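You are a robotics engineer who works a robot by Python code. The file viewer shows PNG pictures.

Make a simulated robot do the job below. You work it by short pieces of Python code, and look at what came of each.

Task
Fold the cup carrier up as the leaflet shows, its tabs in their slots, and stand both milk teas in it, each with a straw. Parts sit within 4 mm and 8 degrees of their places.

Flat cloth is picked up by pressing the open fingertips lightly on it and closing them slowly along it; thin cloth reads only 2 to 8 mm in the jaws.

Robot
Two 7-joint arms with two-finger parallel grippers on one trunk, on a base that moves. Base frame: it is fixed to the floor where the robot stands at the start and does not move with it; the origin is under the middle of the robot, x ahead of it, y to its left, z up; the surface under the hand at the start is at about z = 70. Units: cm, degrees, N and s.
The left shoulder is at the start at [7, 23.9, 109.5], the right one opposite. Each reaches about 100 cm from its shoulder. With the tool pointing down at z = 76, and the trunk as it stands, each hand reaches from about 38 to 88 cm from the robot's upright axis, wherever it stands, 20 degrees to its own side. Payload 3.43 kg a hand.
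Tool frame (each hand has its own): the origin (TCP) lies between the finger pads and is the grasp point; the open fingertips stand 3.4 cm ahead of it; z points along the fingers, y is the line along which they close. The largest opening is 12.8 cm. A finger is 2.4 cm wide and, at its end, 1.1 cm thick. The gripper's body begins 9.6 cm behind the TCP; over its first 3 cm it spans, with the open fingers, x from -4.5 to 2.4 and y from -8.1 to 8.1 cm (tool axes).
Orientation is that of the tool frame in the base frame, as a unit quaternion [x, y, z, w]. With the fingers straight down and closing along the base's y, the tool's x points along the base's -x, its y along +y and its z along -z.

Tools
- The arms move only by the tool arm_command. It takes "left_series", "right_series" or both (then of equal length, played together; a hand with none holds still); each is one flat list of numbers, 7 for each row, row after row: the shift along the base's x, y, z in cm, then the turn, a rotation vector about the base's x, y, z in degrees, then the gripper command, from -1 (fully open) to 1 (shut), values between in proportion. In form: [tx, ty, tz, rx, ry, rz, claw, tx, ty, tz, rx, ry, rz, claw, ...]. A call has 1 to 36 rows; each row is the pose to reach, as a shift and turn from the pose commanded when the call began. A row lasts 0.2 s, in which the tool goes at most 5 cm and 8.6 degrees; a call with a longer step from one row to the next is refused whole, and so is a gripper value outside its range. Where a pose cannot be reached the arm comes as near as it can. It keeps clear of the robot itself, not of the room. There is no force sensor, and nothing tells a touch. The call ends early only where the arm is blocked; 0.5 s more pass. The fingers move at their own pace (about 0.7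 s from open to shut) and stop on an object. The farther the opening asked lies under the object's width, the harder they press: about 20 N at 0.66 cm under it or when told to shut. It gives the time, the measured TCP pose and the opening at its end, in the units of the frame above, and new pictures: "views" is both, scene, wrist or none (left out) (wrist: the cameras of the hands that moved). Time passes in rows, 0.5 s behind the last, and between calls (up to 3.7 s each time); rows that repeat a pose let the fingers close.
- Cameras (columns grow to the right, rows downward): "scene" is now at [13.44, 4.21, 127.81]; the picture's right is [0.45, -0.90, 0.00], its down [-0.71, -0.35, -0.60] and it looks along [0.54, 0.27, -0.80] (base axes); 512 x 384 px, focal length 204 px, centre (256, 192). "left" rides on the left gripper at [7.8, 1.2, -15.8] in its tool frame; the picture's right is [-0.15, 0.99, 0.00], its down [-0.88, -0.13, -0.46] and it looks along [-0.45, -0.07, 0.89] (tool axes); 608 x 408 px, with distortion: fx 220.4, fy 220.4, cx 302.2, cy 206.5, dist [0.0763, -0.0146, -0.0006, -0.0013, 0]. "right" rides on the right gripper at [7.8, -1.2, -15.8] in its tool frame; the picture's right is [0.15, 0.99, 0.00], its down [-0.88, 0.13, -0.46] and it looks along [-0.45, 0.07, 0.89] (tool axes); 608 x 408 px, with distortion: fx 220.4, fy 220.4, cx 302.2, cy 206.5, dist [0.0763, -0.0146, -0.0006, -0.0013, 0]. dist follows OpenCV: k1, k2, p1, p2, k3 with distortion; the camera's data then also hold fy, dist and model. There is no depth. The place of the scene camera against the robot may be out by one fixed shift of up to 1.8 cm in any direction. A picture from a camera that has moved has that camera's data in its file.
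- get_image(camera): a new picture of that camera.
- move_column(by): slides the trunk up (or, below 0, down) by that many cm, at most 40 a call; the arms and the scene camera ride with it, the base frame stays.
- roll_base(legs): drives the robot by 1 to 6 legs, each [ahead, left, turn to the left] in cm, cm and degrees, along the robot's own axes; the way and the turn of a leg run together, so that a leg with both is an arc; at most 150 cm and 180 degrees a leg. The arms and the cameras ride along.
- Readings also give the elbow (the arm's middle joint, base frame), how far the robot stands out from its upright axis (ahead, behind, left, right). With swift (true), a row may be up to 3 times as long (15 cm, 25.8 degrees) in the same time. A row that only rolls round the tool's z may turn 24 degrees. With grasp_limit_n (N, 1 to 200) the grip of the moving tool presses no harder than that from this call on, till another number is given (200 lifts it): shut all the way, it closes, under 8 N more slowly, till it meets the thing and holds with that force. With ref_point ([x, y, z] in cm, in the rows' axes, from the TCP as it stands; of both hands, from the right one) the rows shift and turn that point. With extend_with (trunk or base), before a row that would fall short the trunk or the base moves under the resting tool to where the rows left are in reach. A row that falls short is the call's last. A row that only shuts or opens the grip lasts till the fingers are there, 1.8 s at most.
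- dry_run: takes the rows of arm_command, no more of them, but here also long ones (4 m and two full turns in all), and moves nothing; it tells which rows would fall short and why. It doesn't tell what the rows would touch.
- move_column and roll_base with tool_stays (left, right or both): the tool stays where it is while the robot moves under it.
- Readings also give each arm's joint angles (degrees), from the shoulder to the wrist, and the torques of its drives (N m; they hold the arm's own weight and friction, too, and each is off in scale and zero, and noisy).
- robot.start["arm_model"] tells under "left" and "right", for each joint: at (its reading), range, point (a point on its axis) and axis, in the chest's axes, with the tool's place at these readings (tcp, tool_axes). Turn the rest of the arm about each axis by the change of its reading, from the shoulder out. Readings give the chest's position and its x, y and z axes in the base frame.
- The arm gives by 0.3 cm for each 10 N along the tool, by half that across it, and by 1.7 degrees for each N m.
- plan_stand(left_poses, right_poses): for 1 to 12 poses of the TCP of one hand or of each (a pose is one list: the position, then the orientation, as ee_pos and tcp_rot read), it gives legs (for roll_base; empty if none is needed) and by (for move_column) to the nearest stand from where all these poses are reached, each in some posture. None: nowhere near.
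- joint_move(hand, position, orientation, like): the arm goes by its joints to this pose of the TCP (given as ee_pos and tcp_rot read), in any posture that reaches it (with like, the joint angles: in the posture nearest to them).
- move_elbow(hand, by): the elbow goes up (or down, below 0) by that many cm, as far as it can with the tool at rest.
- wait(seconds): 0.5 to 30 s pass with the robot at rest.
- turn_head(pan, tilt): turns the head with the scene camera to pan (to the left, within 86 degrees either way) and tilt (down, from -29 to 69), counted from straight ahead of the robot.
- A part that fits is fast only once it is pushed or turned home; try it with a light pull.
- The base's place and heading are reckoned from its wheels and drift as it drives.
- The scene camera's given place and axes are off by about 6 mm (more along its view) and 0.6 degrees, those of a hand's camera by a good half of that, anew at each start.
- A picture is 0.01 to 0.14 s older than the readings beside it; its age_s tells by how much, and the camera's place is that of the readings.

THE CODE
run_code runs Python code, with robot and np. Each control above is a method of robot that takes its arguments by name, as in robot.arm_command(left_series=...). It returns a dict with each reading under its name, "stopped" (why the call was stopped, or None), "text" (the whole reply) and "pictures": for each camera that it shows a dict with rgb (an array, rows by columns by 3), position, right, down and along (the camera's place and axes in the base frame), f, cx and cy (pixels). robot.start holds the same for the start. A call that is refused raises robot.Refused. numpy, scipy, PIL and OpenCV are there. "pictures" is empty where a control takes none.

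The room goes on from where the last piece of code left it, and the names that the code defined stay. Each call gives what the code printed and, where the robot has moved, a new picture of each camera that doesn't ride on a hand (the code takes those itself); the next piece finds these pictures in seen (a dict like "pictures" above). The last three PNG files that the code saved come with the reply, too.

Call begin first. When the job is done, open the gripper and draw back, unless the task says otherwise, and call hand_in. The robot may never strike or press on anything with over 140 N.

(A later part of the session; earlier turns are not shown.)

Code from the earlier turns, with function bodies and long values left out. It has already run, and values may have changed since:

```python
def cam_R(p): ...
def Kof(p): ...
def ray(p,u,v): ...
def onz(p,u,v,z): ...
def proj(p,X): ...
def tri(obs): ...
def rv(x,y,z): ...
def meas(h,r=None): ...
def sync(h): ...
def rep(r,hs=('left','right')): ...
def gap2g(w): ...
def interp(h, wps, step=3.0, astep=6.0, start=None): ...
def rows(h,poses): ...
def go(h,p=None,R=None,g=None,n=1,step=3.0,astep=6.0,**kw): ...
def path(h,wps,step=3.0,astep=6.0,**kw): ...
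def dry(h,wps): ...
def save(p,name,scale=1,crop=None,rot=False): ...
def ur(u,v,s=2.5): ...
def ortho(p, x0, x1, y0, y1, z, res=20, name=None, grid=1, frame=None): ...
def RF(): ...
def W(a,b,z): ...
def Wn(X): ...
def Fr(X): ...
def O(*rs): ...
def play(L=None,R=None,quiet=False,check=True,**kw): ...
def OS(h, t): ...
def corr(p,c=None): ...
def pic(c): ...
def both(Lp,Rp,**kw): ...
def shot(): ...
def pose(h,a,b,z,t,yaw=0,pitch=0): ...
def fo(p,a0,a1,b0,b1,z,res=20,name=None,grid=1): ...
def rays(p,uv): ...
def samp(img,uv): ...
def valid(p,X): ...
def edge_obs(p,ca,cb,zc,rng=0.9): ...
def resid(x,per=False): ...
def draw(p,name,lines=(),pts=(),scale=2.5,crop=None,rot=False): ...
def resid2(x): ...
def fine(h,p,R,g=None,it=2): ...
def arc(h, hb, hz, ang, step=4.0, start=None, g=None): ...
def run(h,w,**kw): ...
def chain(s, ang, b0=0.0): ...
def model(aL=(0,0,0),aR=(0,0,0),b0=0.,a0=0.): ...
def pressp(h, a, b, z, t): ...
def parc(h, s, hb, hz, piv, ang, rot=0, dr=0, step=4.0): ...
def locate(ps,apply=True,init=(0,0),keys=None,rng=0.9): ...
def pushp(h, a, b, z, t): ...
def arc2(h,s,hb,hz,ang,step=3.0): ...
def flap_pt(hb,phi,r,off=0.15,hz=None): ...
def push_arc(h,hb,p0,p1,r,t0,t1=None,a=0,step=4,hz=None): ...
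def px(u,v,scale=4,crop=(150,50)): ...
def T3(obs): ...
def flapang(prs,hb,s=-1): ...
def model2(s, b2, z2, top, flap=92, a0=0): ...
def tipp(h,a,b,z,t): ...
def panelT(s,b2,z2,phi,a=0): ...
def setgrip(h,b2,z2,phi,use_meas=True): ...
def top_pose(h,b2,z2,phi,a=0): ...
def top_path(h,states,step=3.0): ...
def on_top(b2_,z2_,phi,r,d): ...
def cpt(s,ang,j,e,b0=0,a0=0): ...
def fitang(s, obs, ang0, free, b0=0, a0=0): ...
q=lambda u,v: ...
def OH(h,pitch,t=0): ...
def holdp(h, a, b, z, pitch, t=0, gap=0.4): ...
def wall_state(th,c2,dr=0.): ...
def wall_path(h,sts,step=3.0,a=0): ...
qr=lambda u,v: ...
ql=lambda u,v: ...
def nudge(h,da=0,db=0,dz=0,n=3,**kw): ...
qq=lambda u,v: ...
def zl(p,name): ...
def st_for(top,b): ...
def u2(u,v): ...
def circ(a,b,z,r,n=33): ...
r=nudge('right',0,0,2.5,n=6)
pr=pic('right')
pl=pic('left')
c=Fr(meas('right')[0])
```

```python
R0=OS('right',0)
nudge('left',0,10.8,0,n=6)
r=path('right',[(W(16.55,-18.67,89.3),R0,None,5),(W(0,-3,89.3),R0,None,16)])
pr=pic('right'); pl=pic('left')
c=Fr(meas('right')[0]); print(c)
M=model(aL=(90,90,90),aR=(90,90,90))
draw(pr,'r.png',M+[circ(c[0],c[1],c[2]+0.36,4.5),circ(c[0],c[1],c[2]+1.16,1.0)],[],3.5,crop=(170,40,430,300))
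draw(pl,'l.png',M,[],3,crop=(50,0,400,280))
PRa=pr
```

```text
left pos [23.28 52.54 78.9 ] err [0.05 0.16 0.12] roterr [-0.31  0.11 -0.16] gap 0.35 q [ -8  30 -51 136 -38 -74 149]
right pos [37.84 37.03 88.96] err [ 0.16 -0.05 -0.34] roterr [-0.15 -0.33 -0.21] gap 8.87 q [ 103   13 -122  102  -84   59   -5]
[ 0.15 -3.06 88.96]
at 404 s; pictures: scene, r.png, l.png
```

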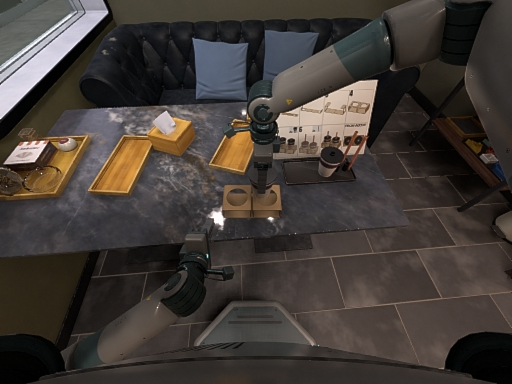

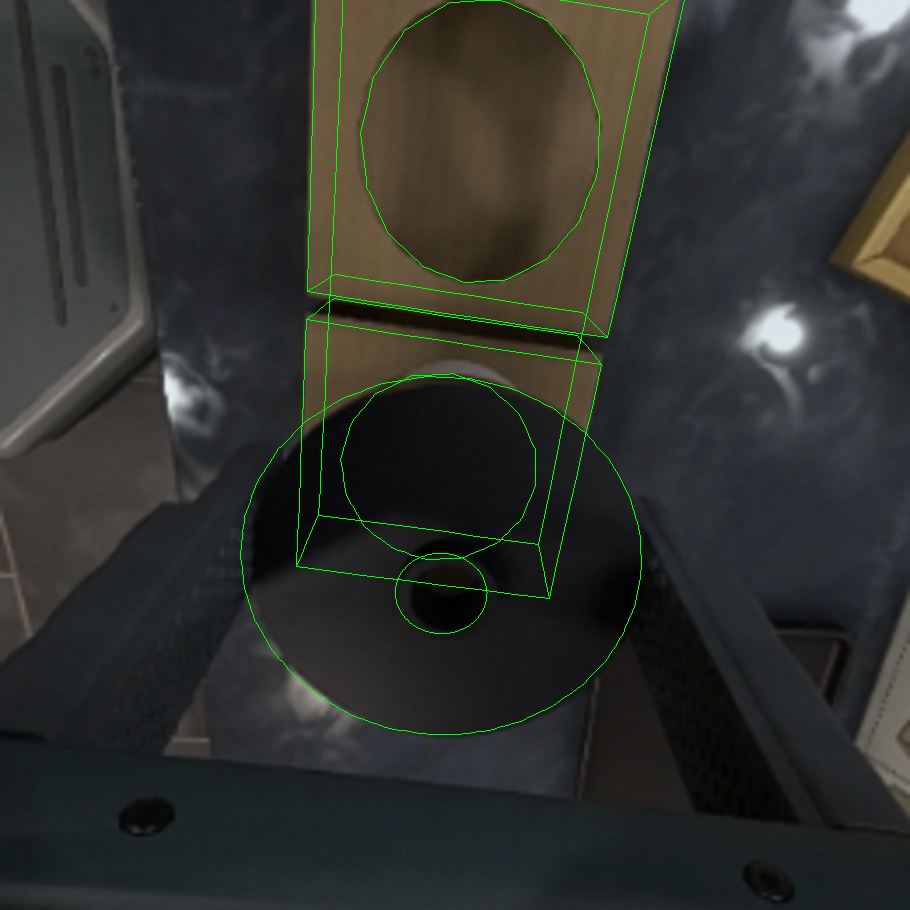

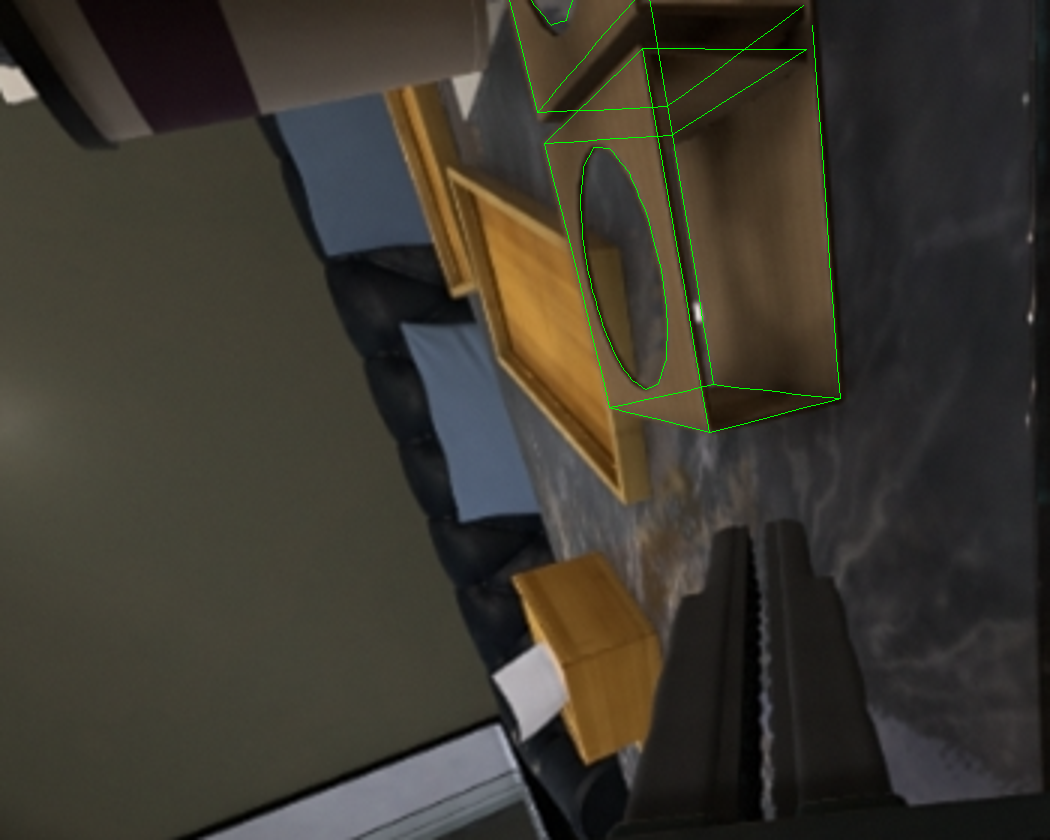

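```python
print([np.round(Fr(np.mean(np.array(l)[:-1],0)),2) for l in M if len(l)>12])
r=path('right',[(W(-0.15,5.5,89.3),R0,None,8),(W(-0.15,5.5,87.3),R0,None,4)])
pr=pic('right'); pl=pic('left')
c=Fr(meas('right')[0]); print(c)
def cupm(c,zl=None):
    zl=c[2]+0.36 if zl is None else zl
    return [circ(c[0],c[1],zl,4.5),circ(c[0],c[1],zl+0.8,1.0),circ(c[0],c[1],zl-10.95,3.0)]
draw(pr,'r.png',M+cupm(c),[],3.5,crop=(170,40,430,300))
draw(pl,'l.png',M+cupm(c),[],3,crop=(50,0,400,280))
```

```text
[array([ 0.  ,  5.46, 75.72]), array([-0.  , -5.46, 75.72])]
right pos [37.14 45.5  87.14] err [ 0.21 -0.04 -0.16] roterr [-0.15 -0.33 -0.12] gap 8.87 q [  99    2 -121   93  -82   60   -3]
[ 0.06  5.44 87.14]
at 407 s; pictures: scene, r.png, l.png
```

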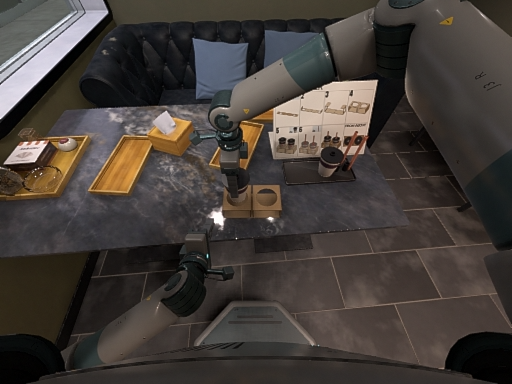

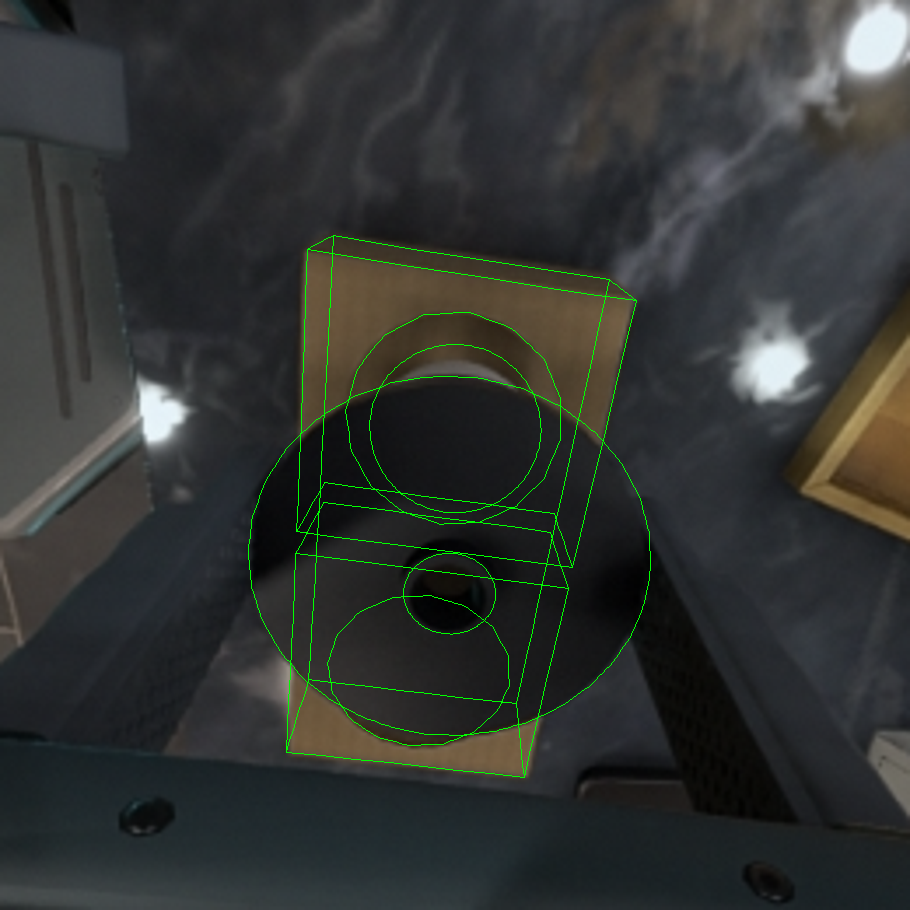

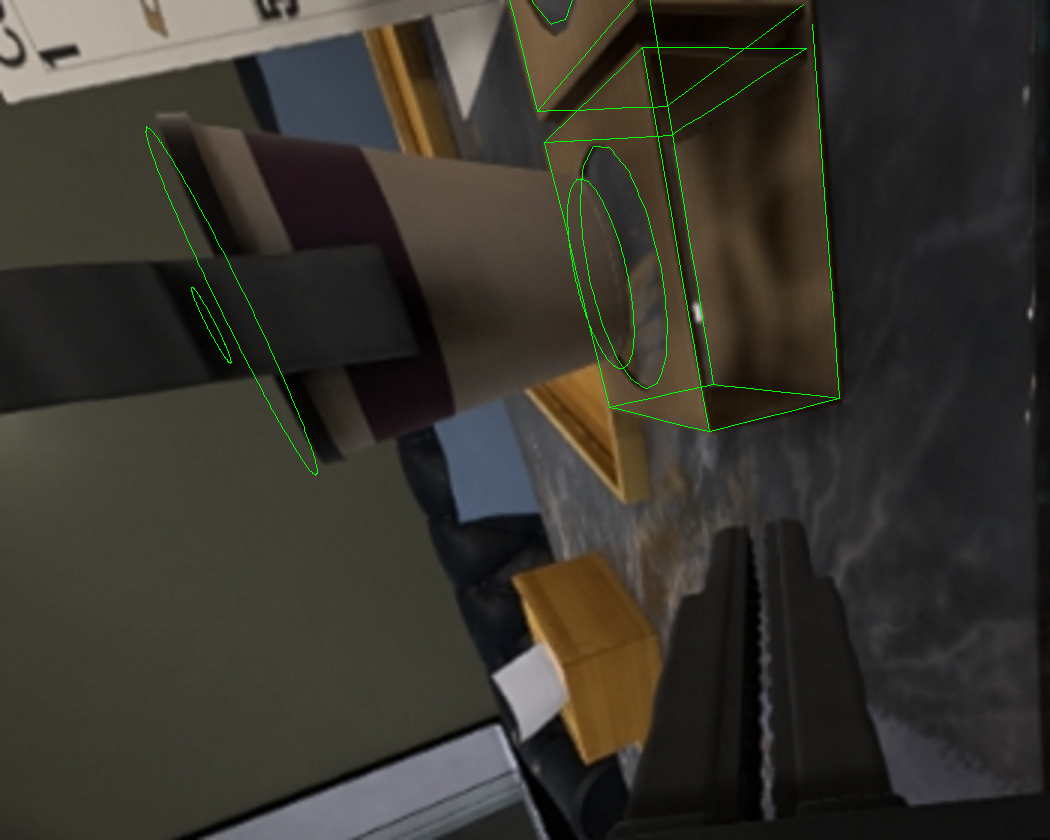

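```python
r=path('right',[(W(-0.17,5.8,87.3),R0,None,2),(W(-0.17,5.8,83.0),R0,None,8)])
pr=pic('right'); pl=pic('left')
c=Fr(meas('right')[0]); print(c)
def cupm(c):
    zl=c[2]+0.05
    return [circ(c[0],c[1],zl,4.5),circ(c[0],c[1],zl+1.0,1.0),circ(c[0],c[1],c[2]-10.6,3.0)]
cc=np.array([0,5.46,c[2]])
draw(pr,'r.png',M+cupm(cc)[:2],[],3.5,crop=(170,40,430,300))
draw(pl,'l.png',M+cupm(cc),[],4,crop=(100,0,360,200))
save(pl,'l2.png',4,crop=(100,0,360,200))
```

```text
right pos [37.07 45.67 82.93] err [ 0.19 -0.17 -0.07] roterr [-0.15 -0.33 -0.12] gap 8.87 q [  95    1 -122   91  -85   58   -2]
[ 0.    5.62 82.93]
at 410 s; pictures: scene, r.png, l.png, l2.png
```

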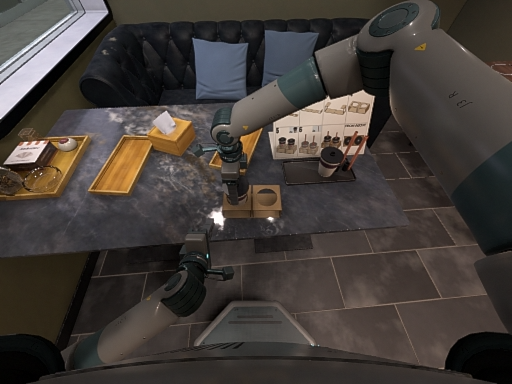

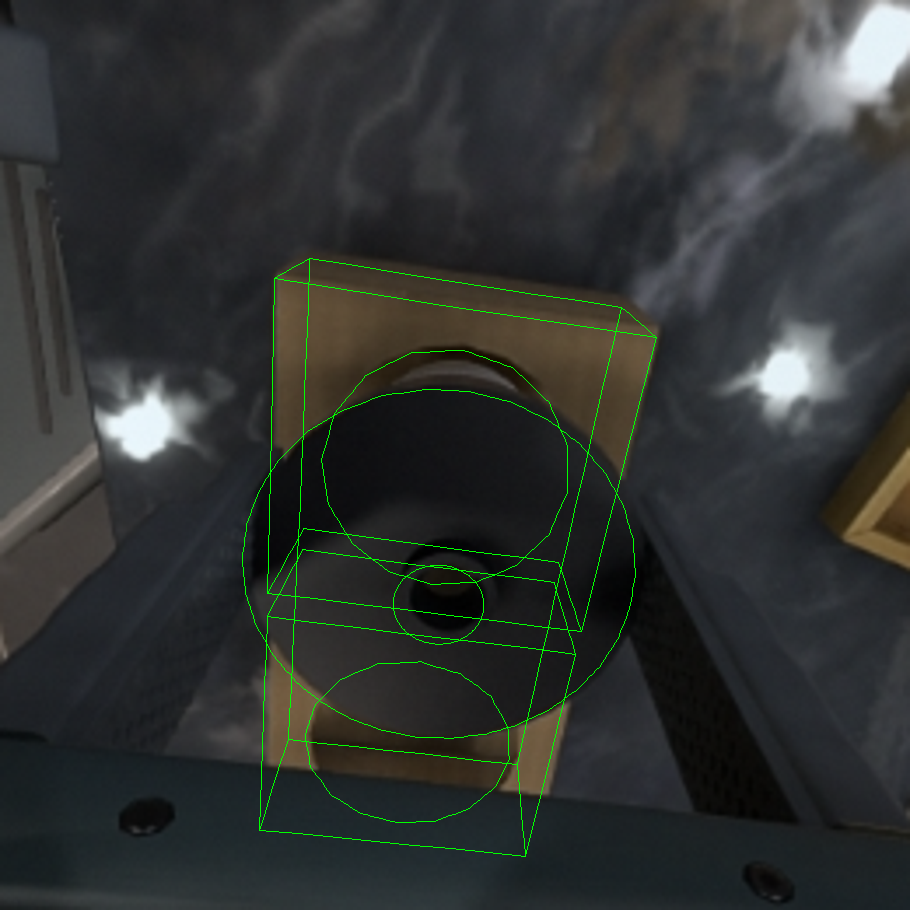

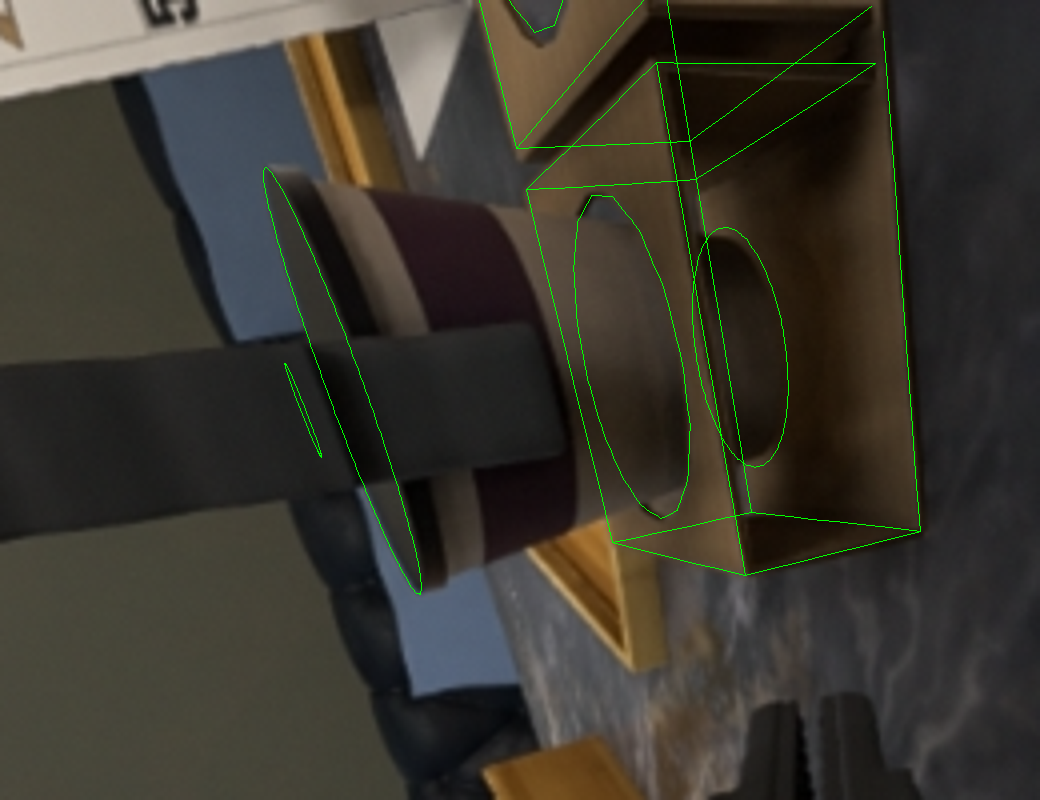

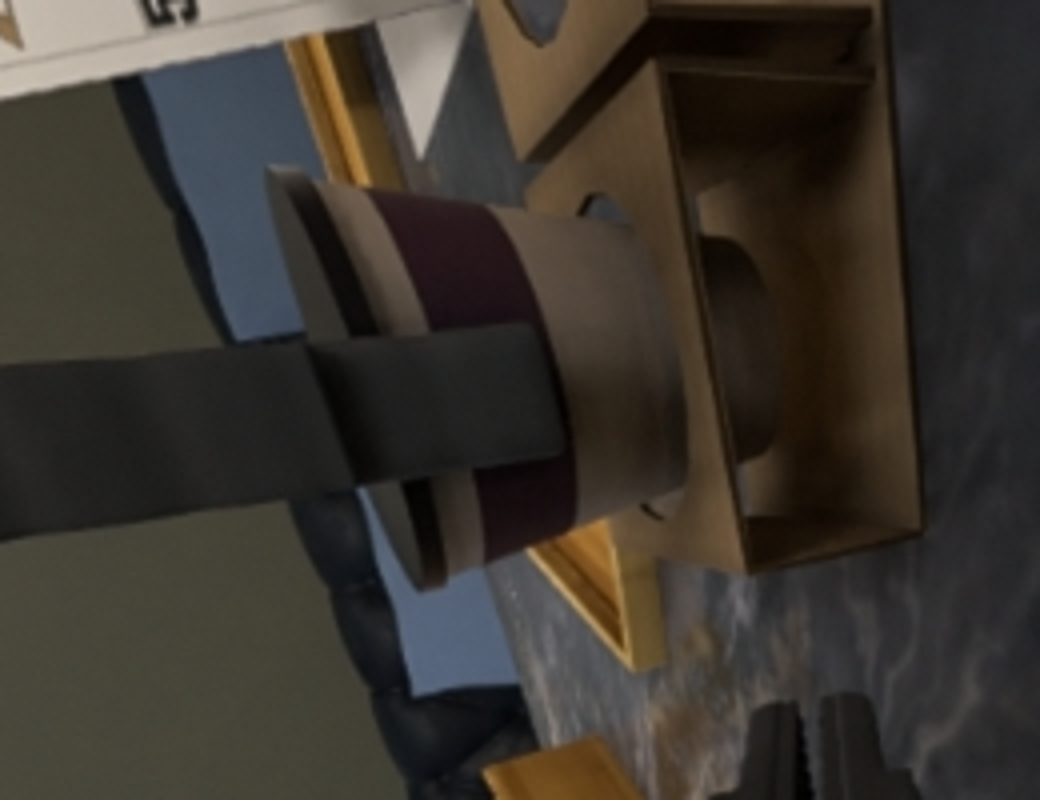

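```python
r=path('right',[(W(-0.27,5.8,81.3),R0,None,5)]); print(r['right_joint torques'])
for z in (81.0,80.7,80.45):
    r=go('right',W(-0.27,5.8,z),R0,None,n=2); print(r['right_joint torques'],Fr(meas('right')[0]))
pl=pic('left')
save(pl,'l2.png',4,crop=(100,0,360,200))
```

```text
right pos [36.95 45.73 80.97] err [ 0.17 -0.1  -0.33] roterr [-0.15 -0.33 -0.12] gap 8.87 q [  94    0 -123   90  -86   57   -2]
[32.06, -0.15, 11.24, -3.33, -0.02, -0.02, -0.43]
right pos [36.82 45.76 80.84] err [ 0.04 -0.07 -0.16] roterr [-0.15 -0.33 -0.12] gap 8.87 q [  93    0 -124   90  -86   57   -2]
[32.01, 0.63, 11.82, -3.27, 0.24, -0.19, -0.28] [-0.24  5.72 80.84]
right pos [36.82 45.76 80.83] err [ 0.04 -0.07  0.13] roterr [-0.15 -0.33 -0.12] gap 8.87 q [  93    0 -124   90  -86   57   -2]
[29.91, 0.82, 9.89, -2.43, 0.32, 0.09, -0.31] [-0.24  5.72 80.83]
right pos [36.83 45.77 80.83] err [ 0.05 -0.06  0.38] roterr [-0.16 -0.17 -0.12] gap 8.87 q [  93    0 -124   89  -86   56   -2]
[26.63, 0.56, 6.68, -3.88, -0.2, -0.42, -0.39] [-0.23  5.73 80.83]
at 413 s; pictures: scene, l2.png
```

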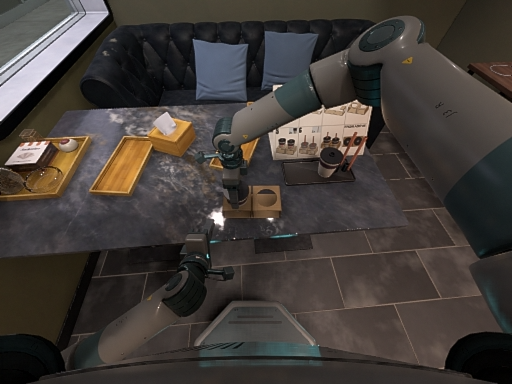

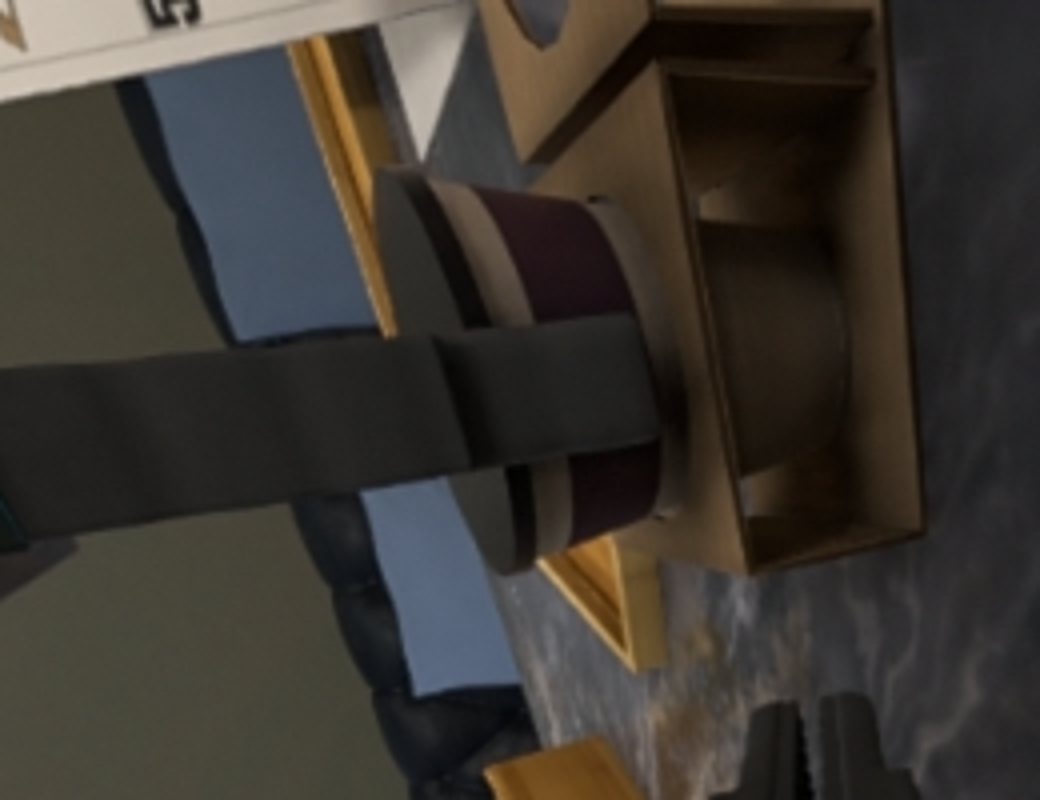

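```python
go('right',W(-0.27,5.8,80.85),R0,None,n=2)
go('right',None,None,gap2g(11.3),n=5)
r=path('right',[(W(-0.27,5.8,88.5),R0,None,6),(W(-0.1,-2.0,88.5),R0,None,5)])
pr=pic('right'); pl=pic('left')
cc=np.array([0,5.5,80.83])
draw(pr,'r.png',M+cupm(cc)[:2],[],3.5,crop=(170,0,430,260))
save(pr,'r2.png',3.5,crop=(170,0,430,260))
draw(pl,'l.png',cupm(cc),[],4,crop=(100,0,360,200))
PR1=pr; PL1=pl
```

```text
right pos [36.83 45.77 80.83] err [ 0.05 -0.06 -0.02] roterr [-0.16 -0.17 -0.12] gap 8.87 q [  93    0 -124   89  -86   56   -2]
right pos [36.81 45.74 80.62] err [ 0.03 -0.09 -0.23] roterr [ 0.25 -0.23 -0.12] gap 11.37 q [  93    0 -124   89  -86   56   -2]
right pos [37.65 37.91 88.33] err [ 0.14 -0.16 -0.17] roterr [ 0.33 -0.15 -0.12] gap 11.37 q [ 102   11 -122  102  -84   58   -4]
at 418 s; pictures: scene, r.png, r2.png, l.png
```

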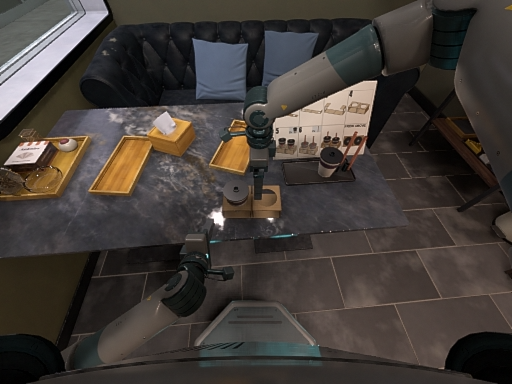

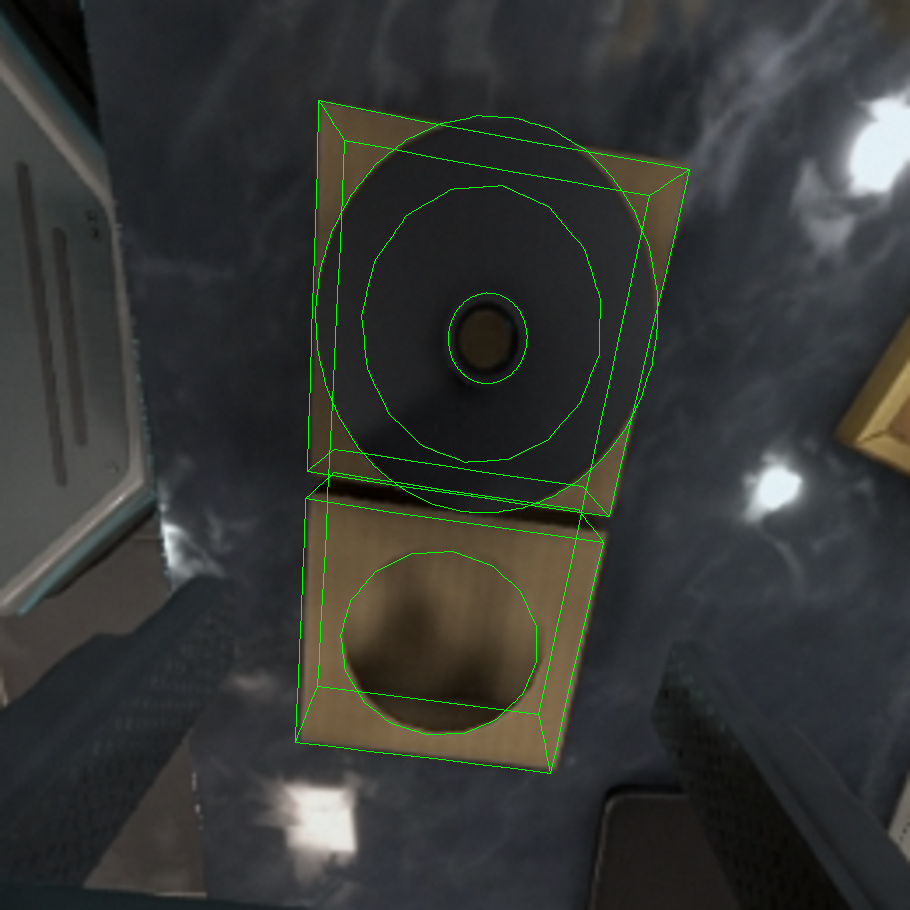

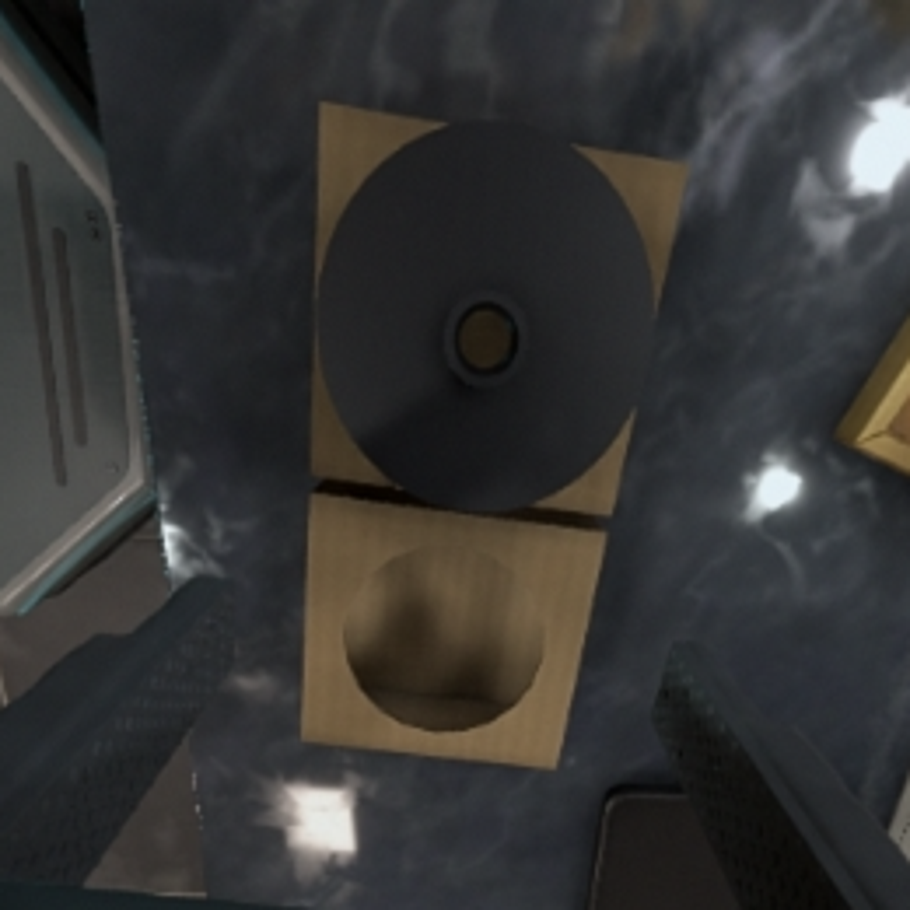

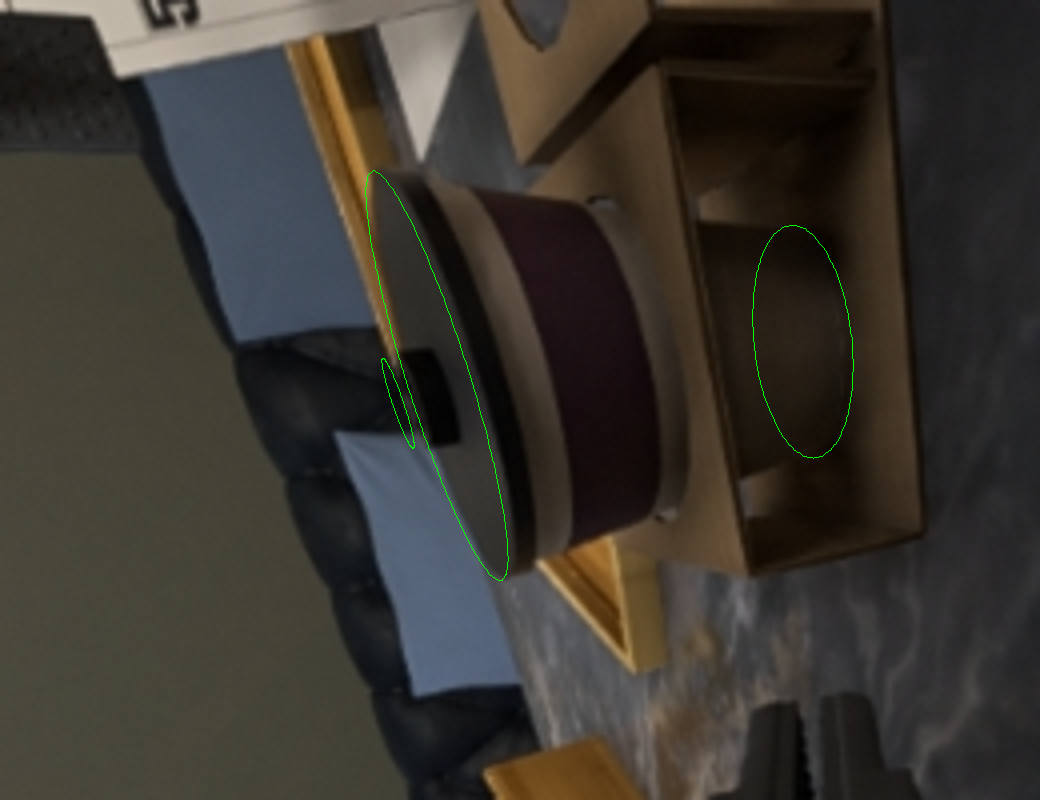

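```python
r=path('right',[(W(2,-6,97),R0,None,4),(W(16.6,-31,97),R0,None,10)])
P1=pic('right')
r=path('right',[(W(16.6,-42,97),R0,None,5)])
P2=pic('right')
def strawm(a,b,z0=70.4,z1=88.6,r=0.6): return [[W(a,b,z0),W(a,b,z1)],circ(a,b,z1,r),circ(a,b,z0,r)]
L=[circ(16.65,-30.85,81.0,4.45),circ(16.65,-30.85,81.9,1.0)]+strawm(21,-38.7)+strawm(18.6,-41.6)
draw(P1,'r.png',L,[],4,crop=(180,60,440,290))
draw(P2,'r2.png',L,[],4,crop=(180,30,440,290))
save(P2,'r3.png',4,crop=(180,30,440,290))
```

```text
right pos [56.41 10.21 96.49] err [ 0.17 -0.12 -0.51] roterr [-0.07 -0.25  0.04] gap 11.37 q [ 104   35 -120   76  -73   72  -54]
right pos [57.27 -0.68 96.74] err [ 0.24 -0.04 -0.26] roterr [ 0.09 -0.24  0.04] gap 11.37 q [ 105   42 -122   71  -72   73  -67]
at 424 s; pictures: scene, r.png, r2.png, r3.png
```

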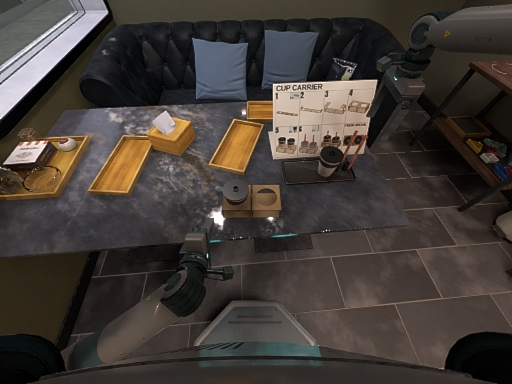

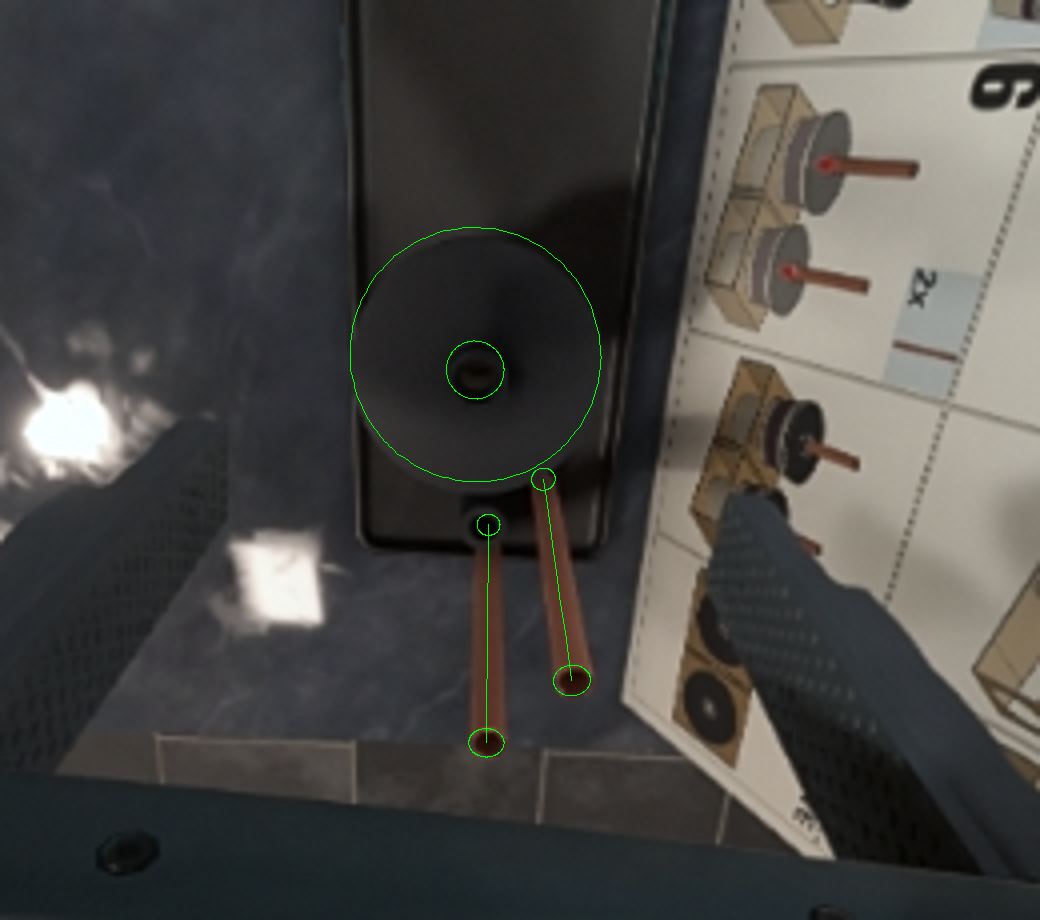

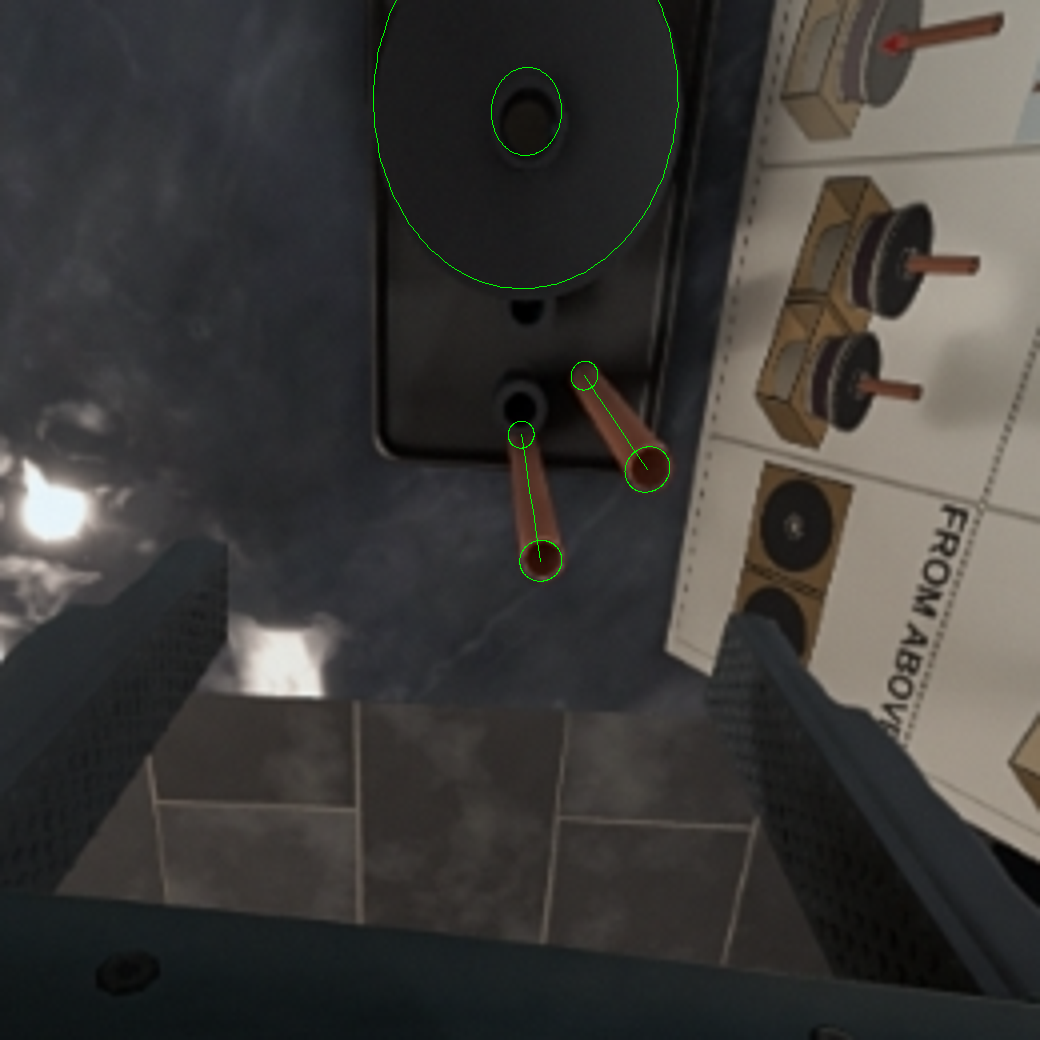

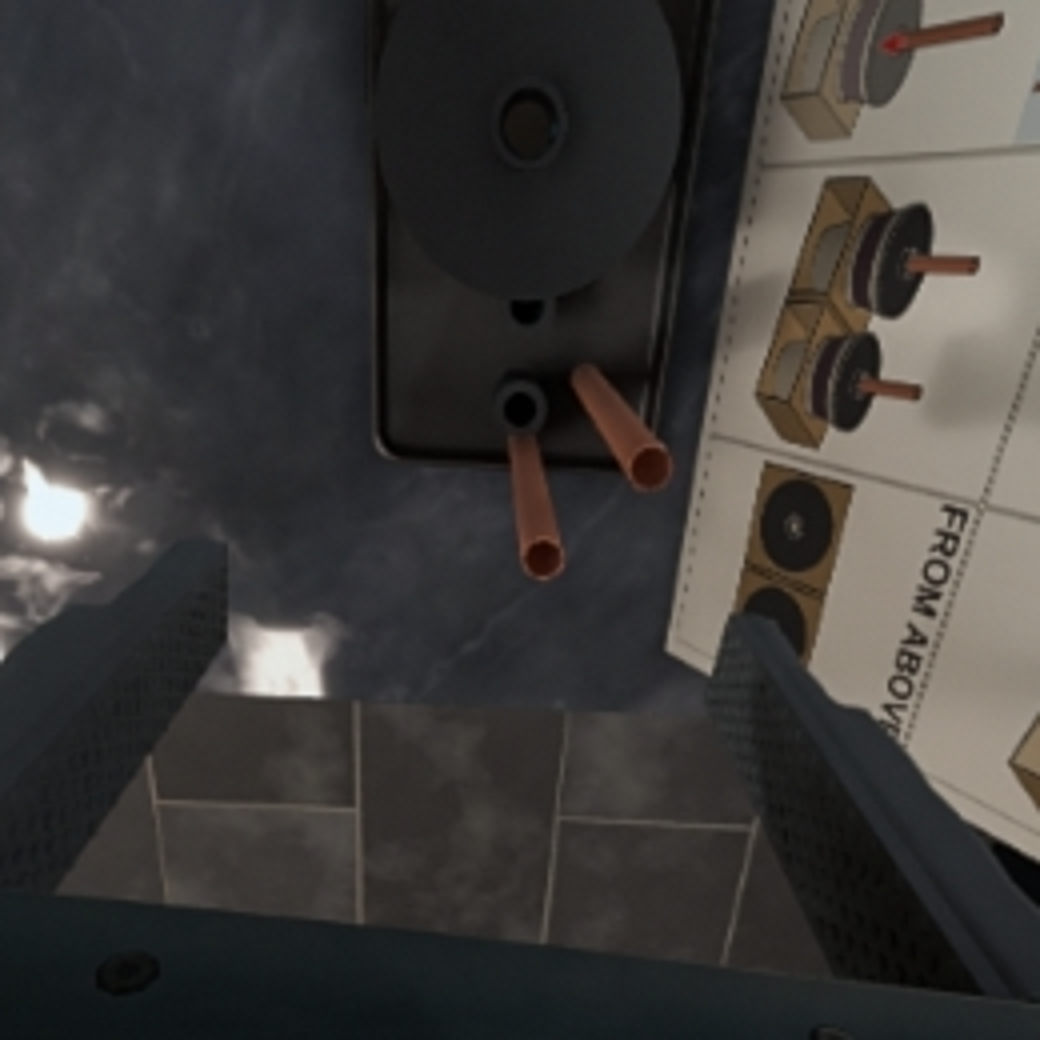

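```python
def P(u,v,s,c): return (u/s+c[0]-0.5, v/s+c[1]-0.5)
c1=(180,60); c2=(180,30)
print('spout2',T3([(P1,*P(478,376,4,c1)),(P2,*P(529,122,4,c2))]))
print('A',T3([(P1,*P(574,681,4,c1)),(P2,*P(650,467,4,c2))]))
print('B',T3([(P1,*P(488,743,4,c1)),(P2,*P(543,557,4,c2))]))
print('Abase',Fr(onz(P2,*P(585,378,4,c2),70.35)))
r=path('right',[(W(16.5,-30.95,97),R0,None,5),(W(16.5,-30.95,86.5),R0,None,6)])
r=path('right',[(W(16.5,-30.95,81.2),R0,None,7)])
pr=pic('right')
c=Fr(meas('right')[0]); print(c)
draw(pr,'r.png',[circ(c[0],c[1],80.9,4.45),circ(c[0],c[1],81.8,1.0)],[],3.5,crop=(170,80,430,300))
```

```text
spout2 (array([ 16.77, -31.05,  81.81]), [np.float64(0.01), np.float64(0.01)])
A (array([ 21.02, -38.58,  88.79]), [np.float64(0.01), np.float64(0.01)])
B (array([ 18.62, -41.39,  88.86]), [np.float64(0.01), np.float64(0.01)])
Abase [ 21.05 -38.79  70.35]
right pos [56.3  10.26 86.2 ] err [ 0.16 -0.12 -0.3 ] roterr [0.   0.   0.04] gap 11.37 q [  95   33 -122   73  -77   64  -54]
right pos [56.31 10.27 80.92] err [ 0.17 -0.11 -0.28] roterr [ 0.17 -0.16  0.04] gap 11.37 q [  91   32 -124   70  -77   60  -55]
[ 16.66 -31.07  80.92]
at 428 s; pictures: scene, r.png
```

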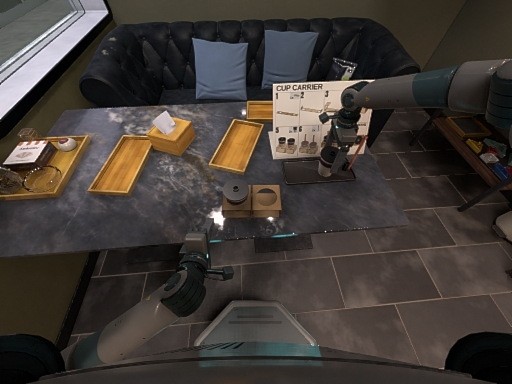

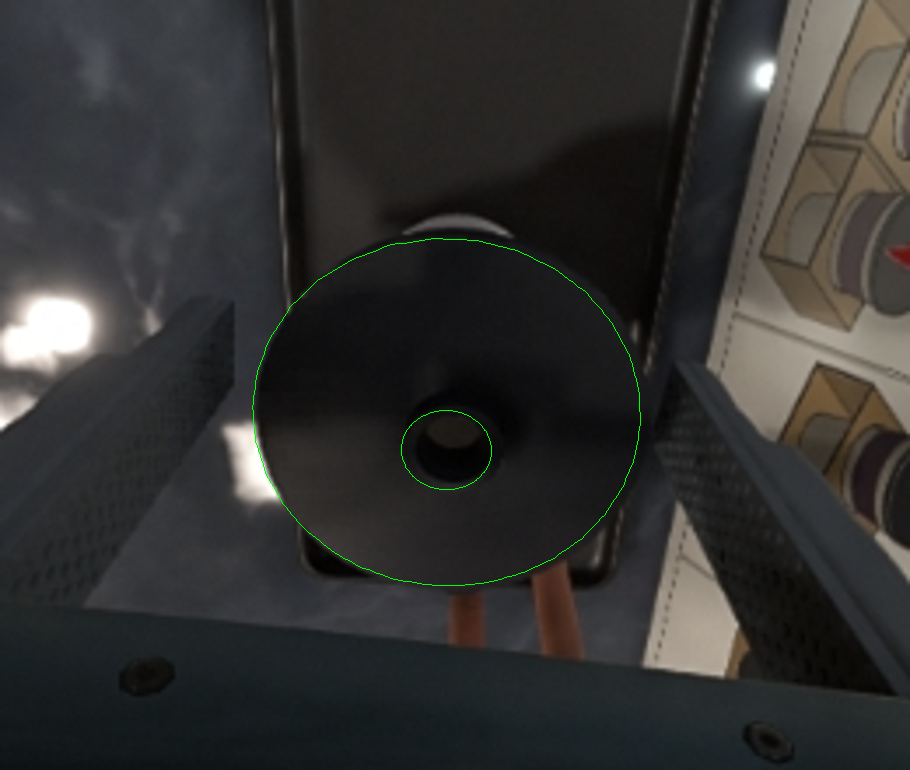

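```python
r=go('right',None,None,gap2g(9.8),n=3,grasp_limit_n=12)
r=go('right',None,None,gap2g(8.0),n=7,grasp_limit_n=12)
c0=Fr(meas('right')[0]); print(c0)
r=nudge('right',0,0.4,2.5,n=6)
pr=pic('right')
c=Fr(meas('right')[0]); print(c)
draw(pr,'r.png',[circ(c[0],c[1],c[2]-0.02,4.45),circ(c[0],c[1],c[2]+0.88,1.0)],[],3.5,crop=(170,80,430,300))
```

```text
right pos [56.27 10.24 80.92] err [ 0.13 -0.14 -0.28] roterr [0.08 0.08 0.04] gap 9.84 q [  91   32 -124   70  -77   60  -55]
right pos [56.38 10.2  81.11] err [ 0.24 -0.18 -0.09] roterr [ 0.09 -0.24  0.12] gap 8.95 q [  91   32 -123   70  -77   60  -55]
[ 16.73 -31.14  81.11]
right pos [56.19 10.6  83.41] err [ 0.08 -0.17 -0.29] roterr [ 0.17 -0.32  0.12] gap 8.95 q [  94   32 -123   72  -77   61  -54]
[ 16.57 -30.73  83.41]
at 433 s; pictures: scene, r.png
```

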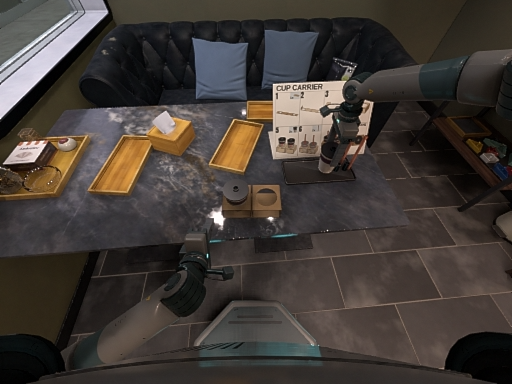

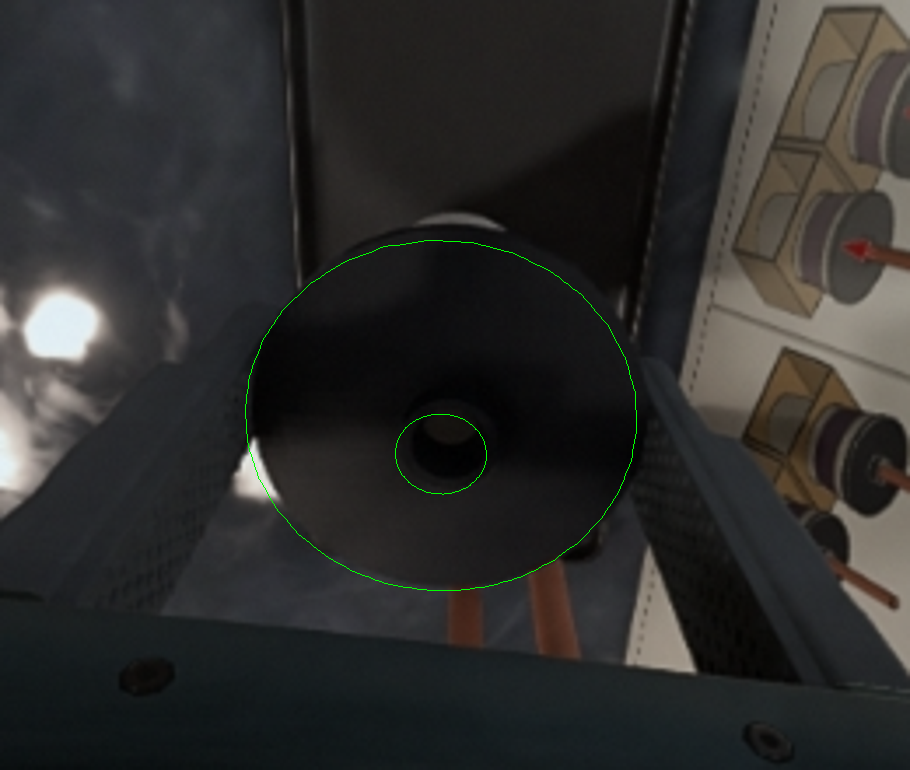

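```python
nudge('left',0,-10.8,0,n=6)
r=path('right',[(W(16.5,-29,89.3),R0,None,5),(W(0,-13,89.3),R0,None,14)])
PRb=pic('right')
r=path('right',[(W(-0.15,-5.35,89.3),R0,None,7),(W(-0.15,-5.35,87.4),R0,None,4)])
pr=pic('right'); pl=pic('left')
c=Fr(meas('right')[0]); print(c)
def cupm(c,dz=-0.2):
    zl=c[2]+dz
    return [circ(c[0],c[1],zl,4.45),circ(c[0],c[1],zl+0.9,1.0),circ(c[0],c[1],zl-10.45,2.95)]
draw(PRb,'r0.png',M,[],3.5,crop=(170,0,430,260))
draw(pr,'r.png',M+cupm(c),[],3.5,crop=(170,40,430,300))
draw(pl,'l.png',M+cupm(c),[],4,crop=(80,0,360,220))
```

```text
left pos [24.01 41.56 78.74] err [ 0.01 -0.05 -0.04] roterr [-0.2   0.08 -0.19] gap 0.35 q [ -5  14 -58 129 -46 -78 144]
right pos [38.49 27.02 89.  ] err [ 0.09 -0.08 -0.3 ] roterr [-0.01  0.16  0.04] gap 8.95 q [ 104   25 -125  109  -87   59  -10]
right pos [37.87 34.56 87.21] err [ 0.17 -0.16 -0.19] roterr [ 0.09 -0.24  0.04] gap 8.95 q [ 101   15 -123  104  -87   59   -5]
[ 0.01 -5.52 87.21]
at 442 s; pictures: scene, r0.png, r.png, l.png
```

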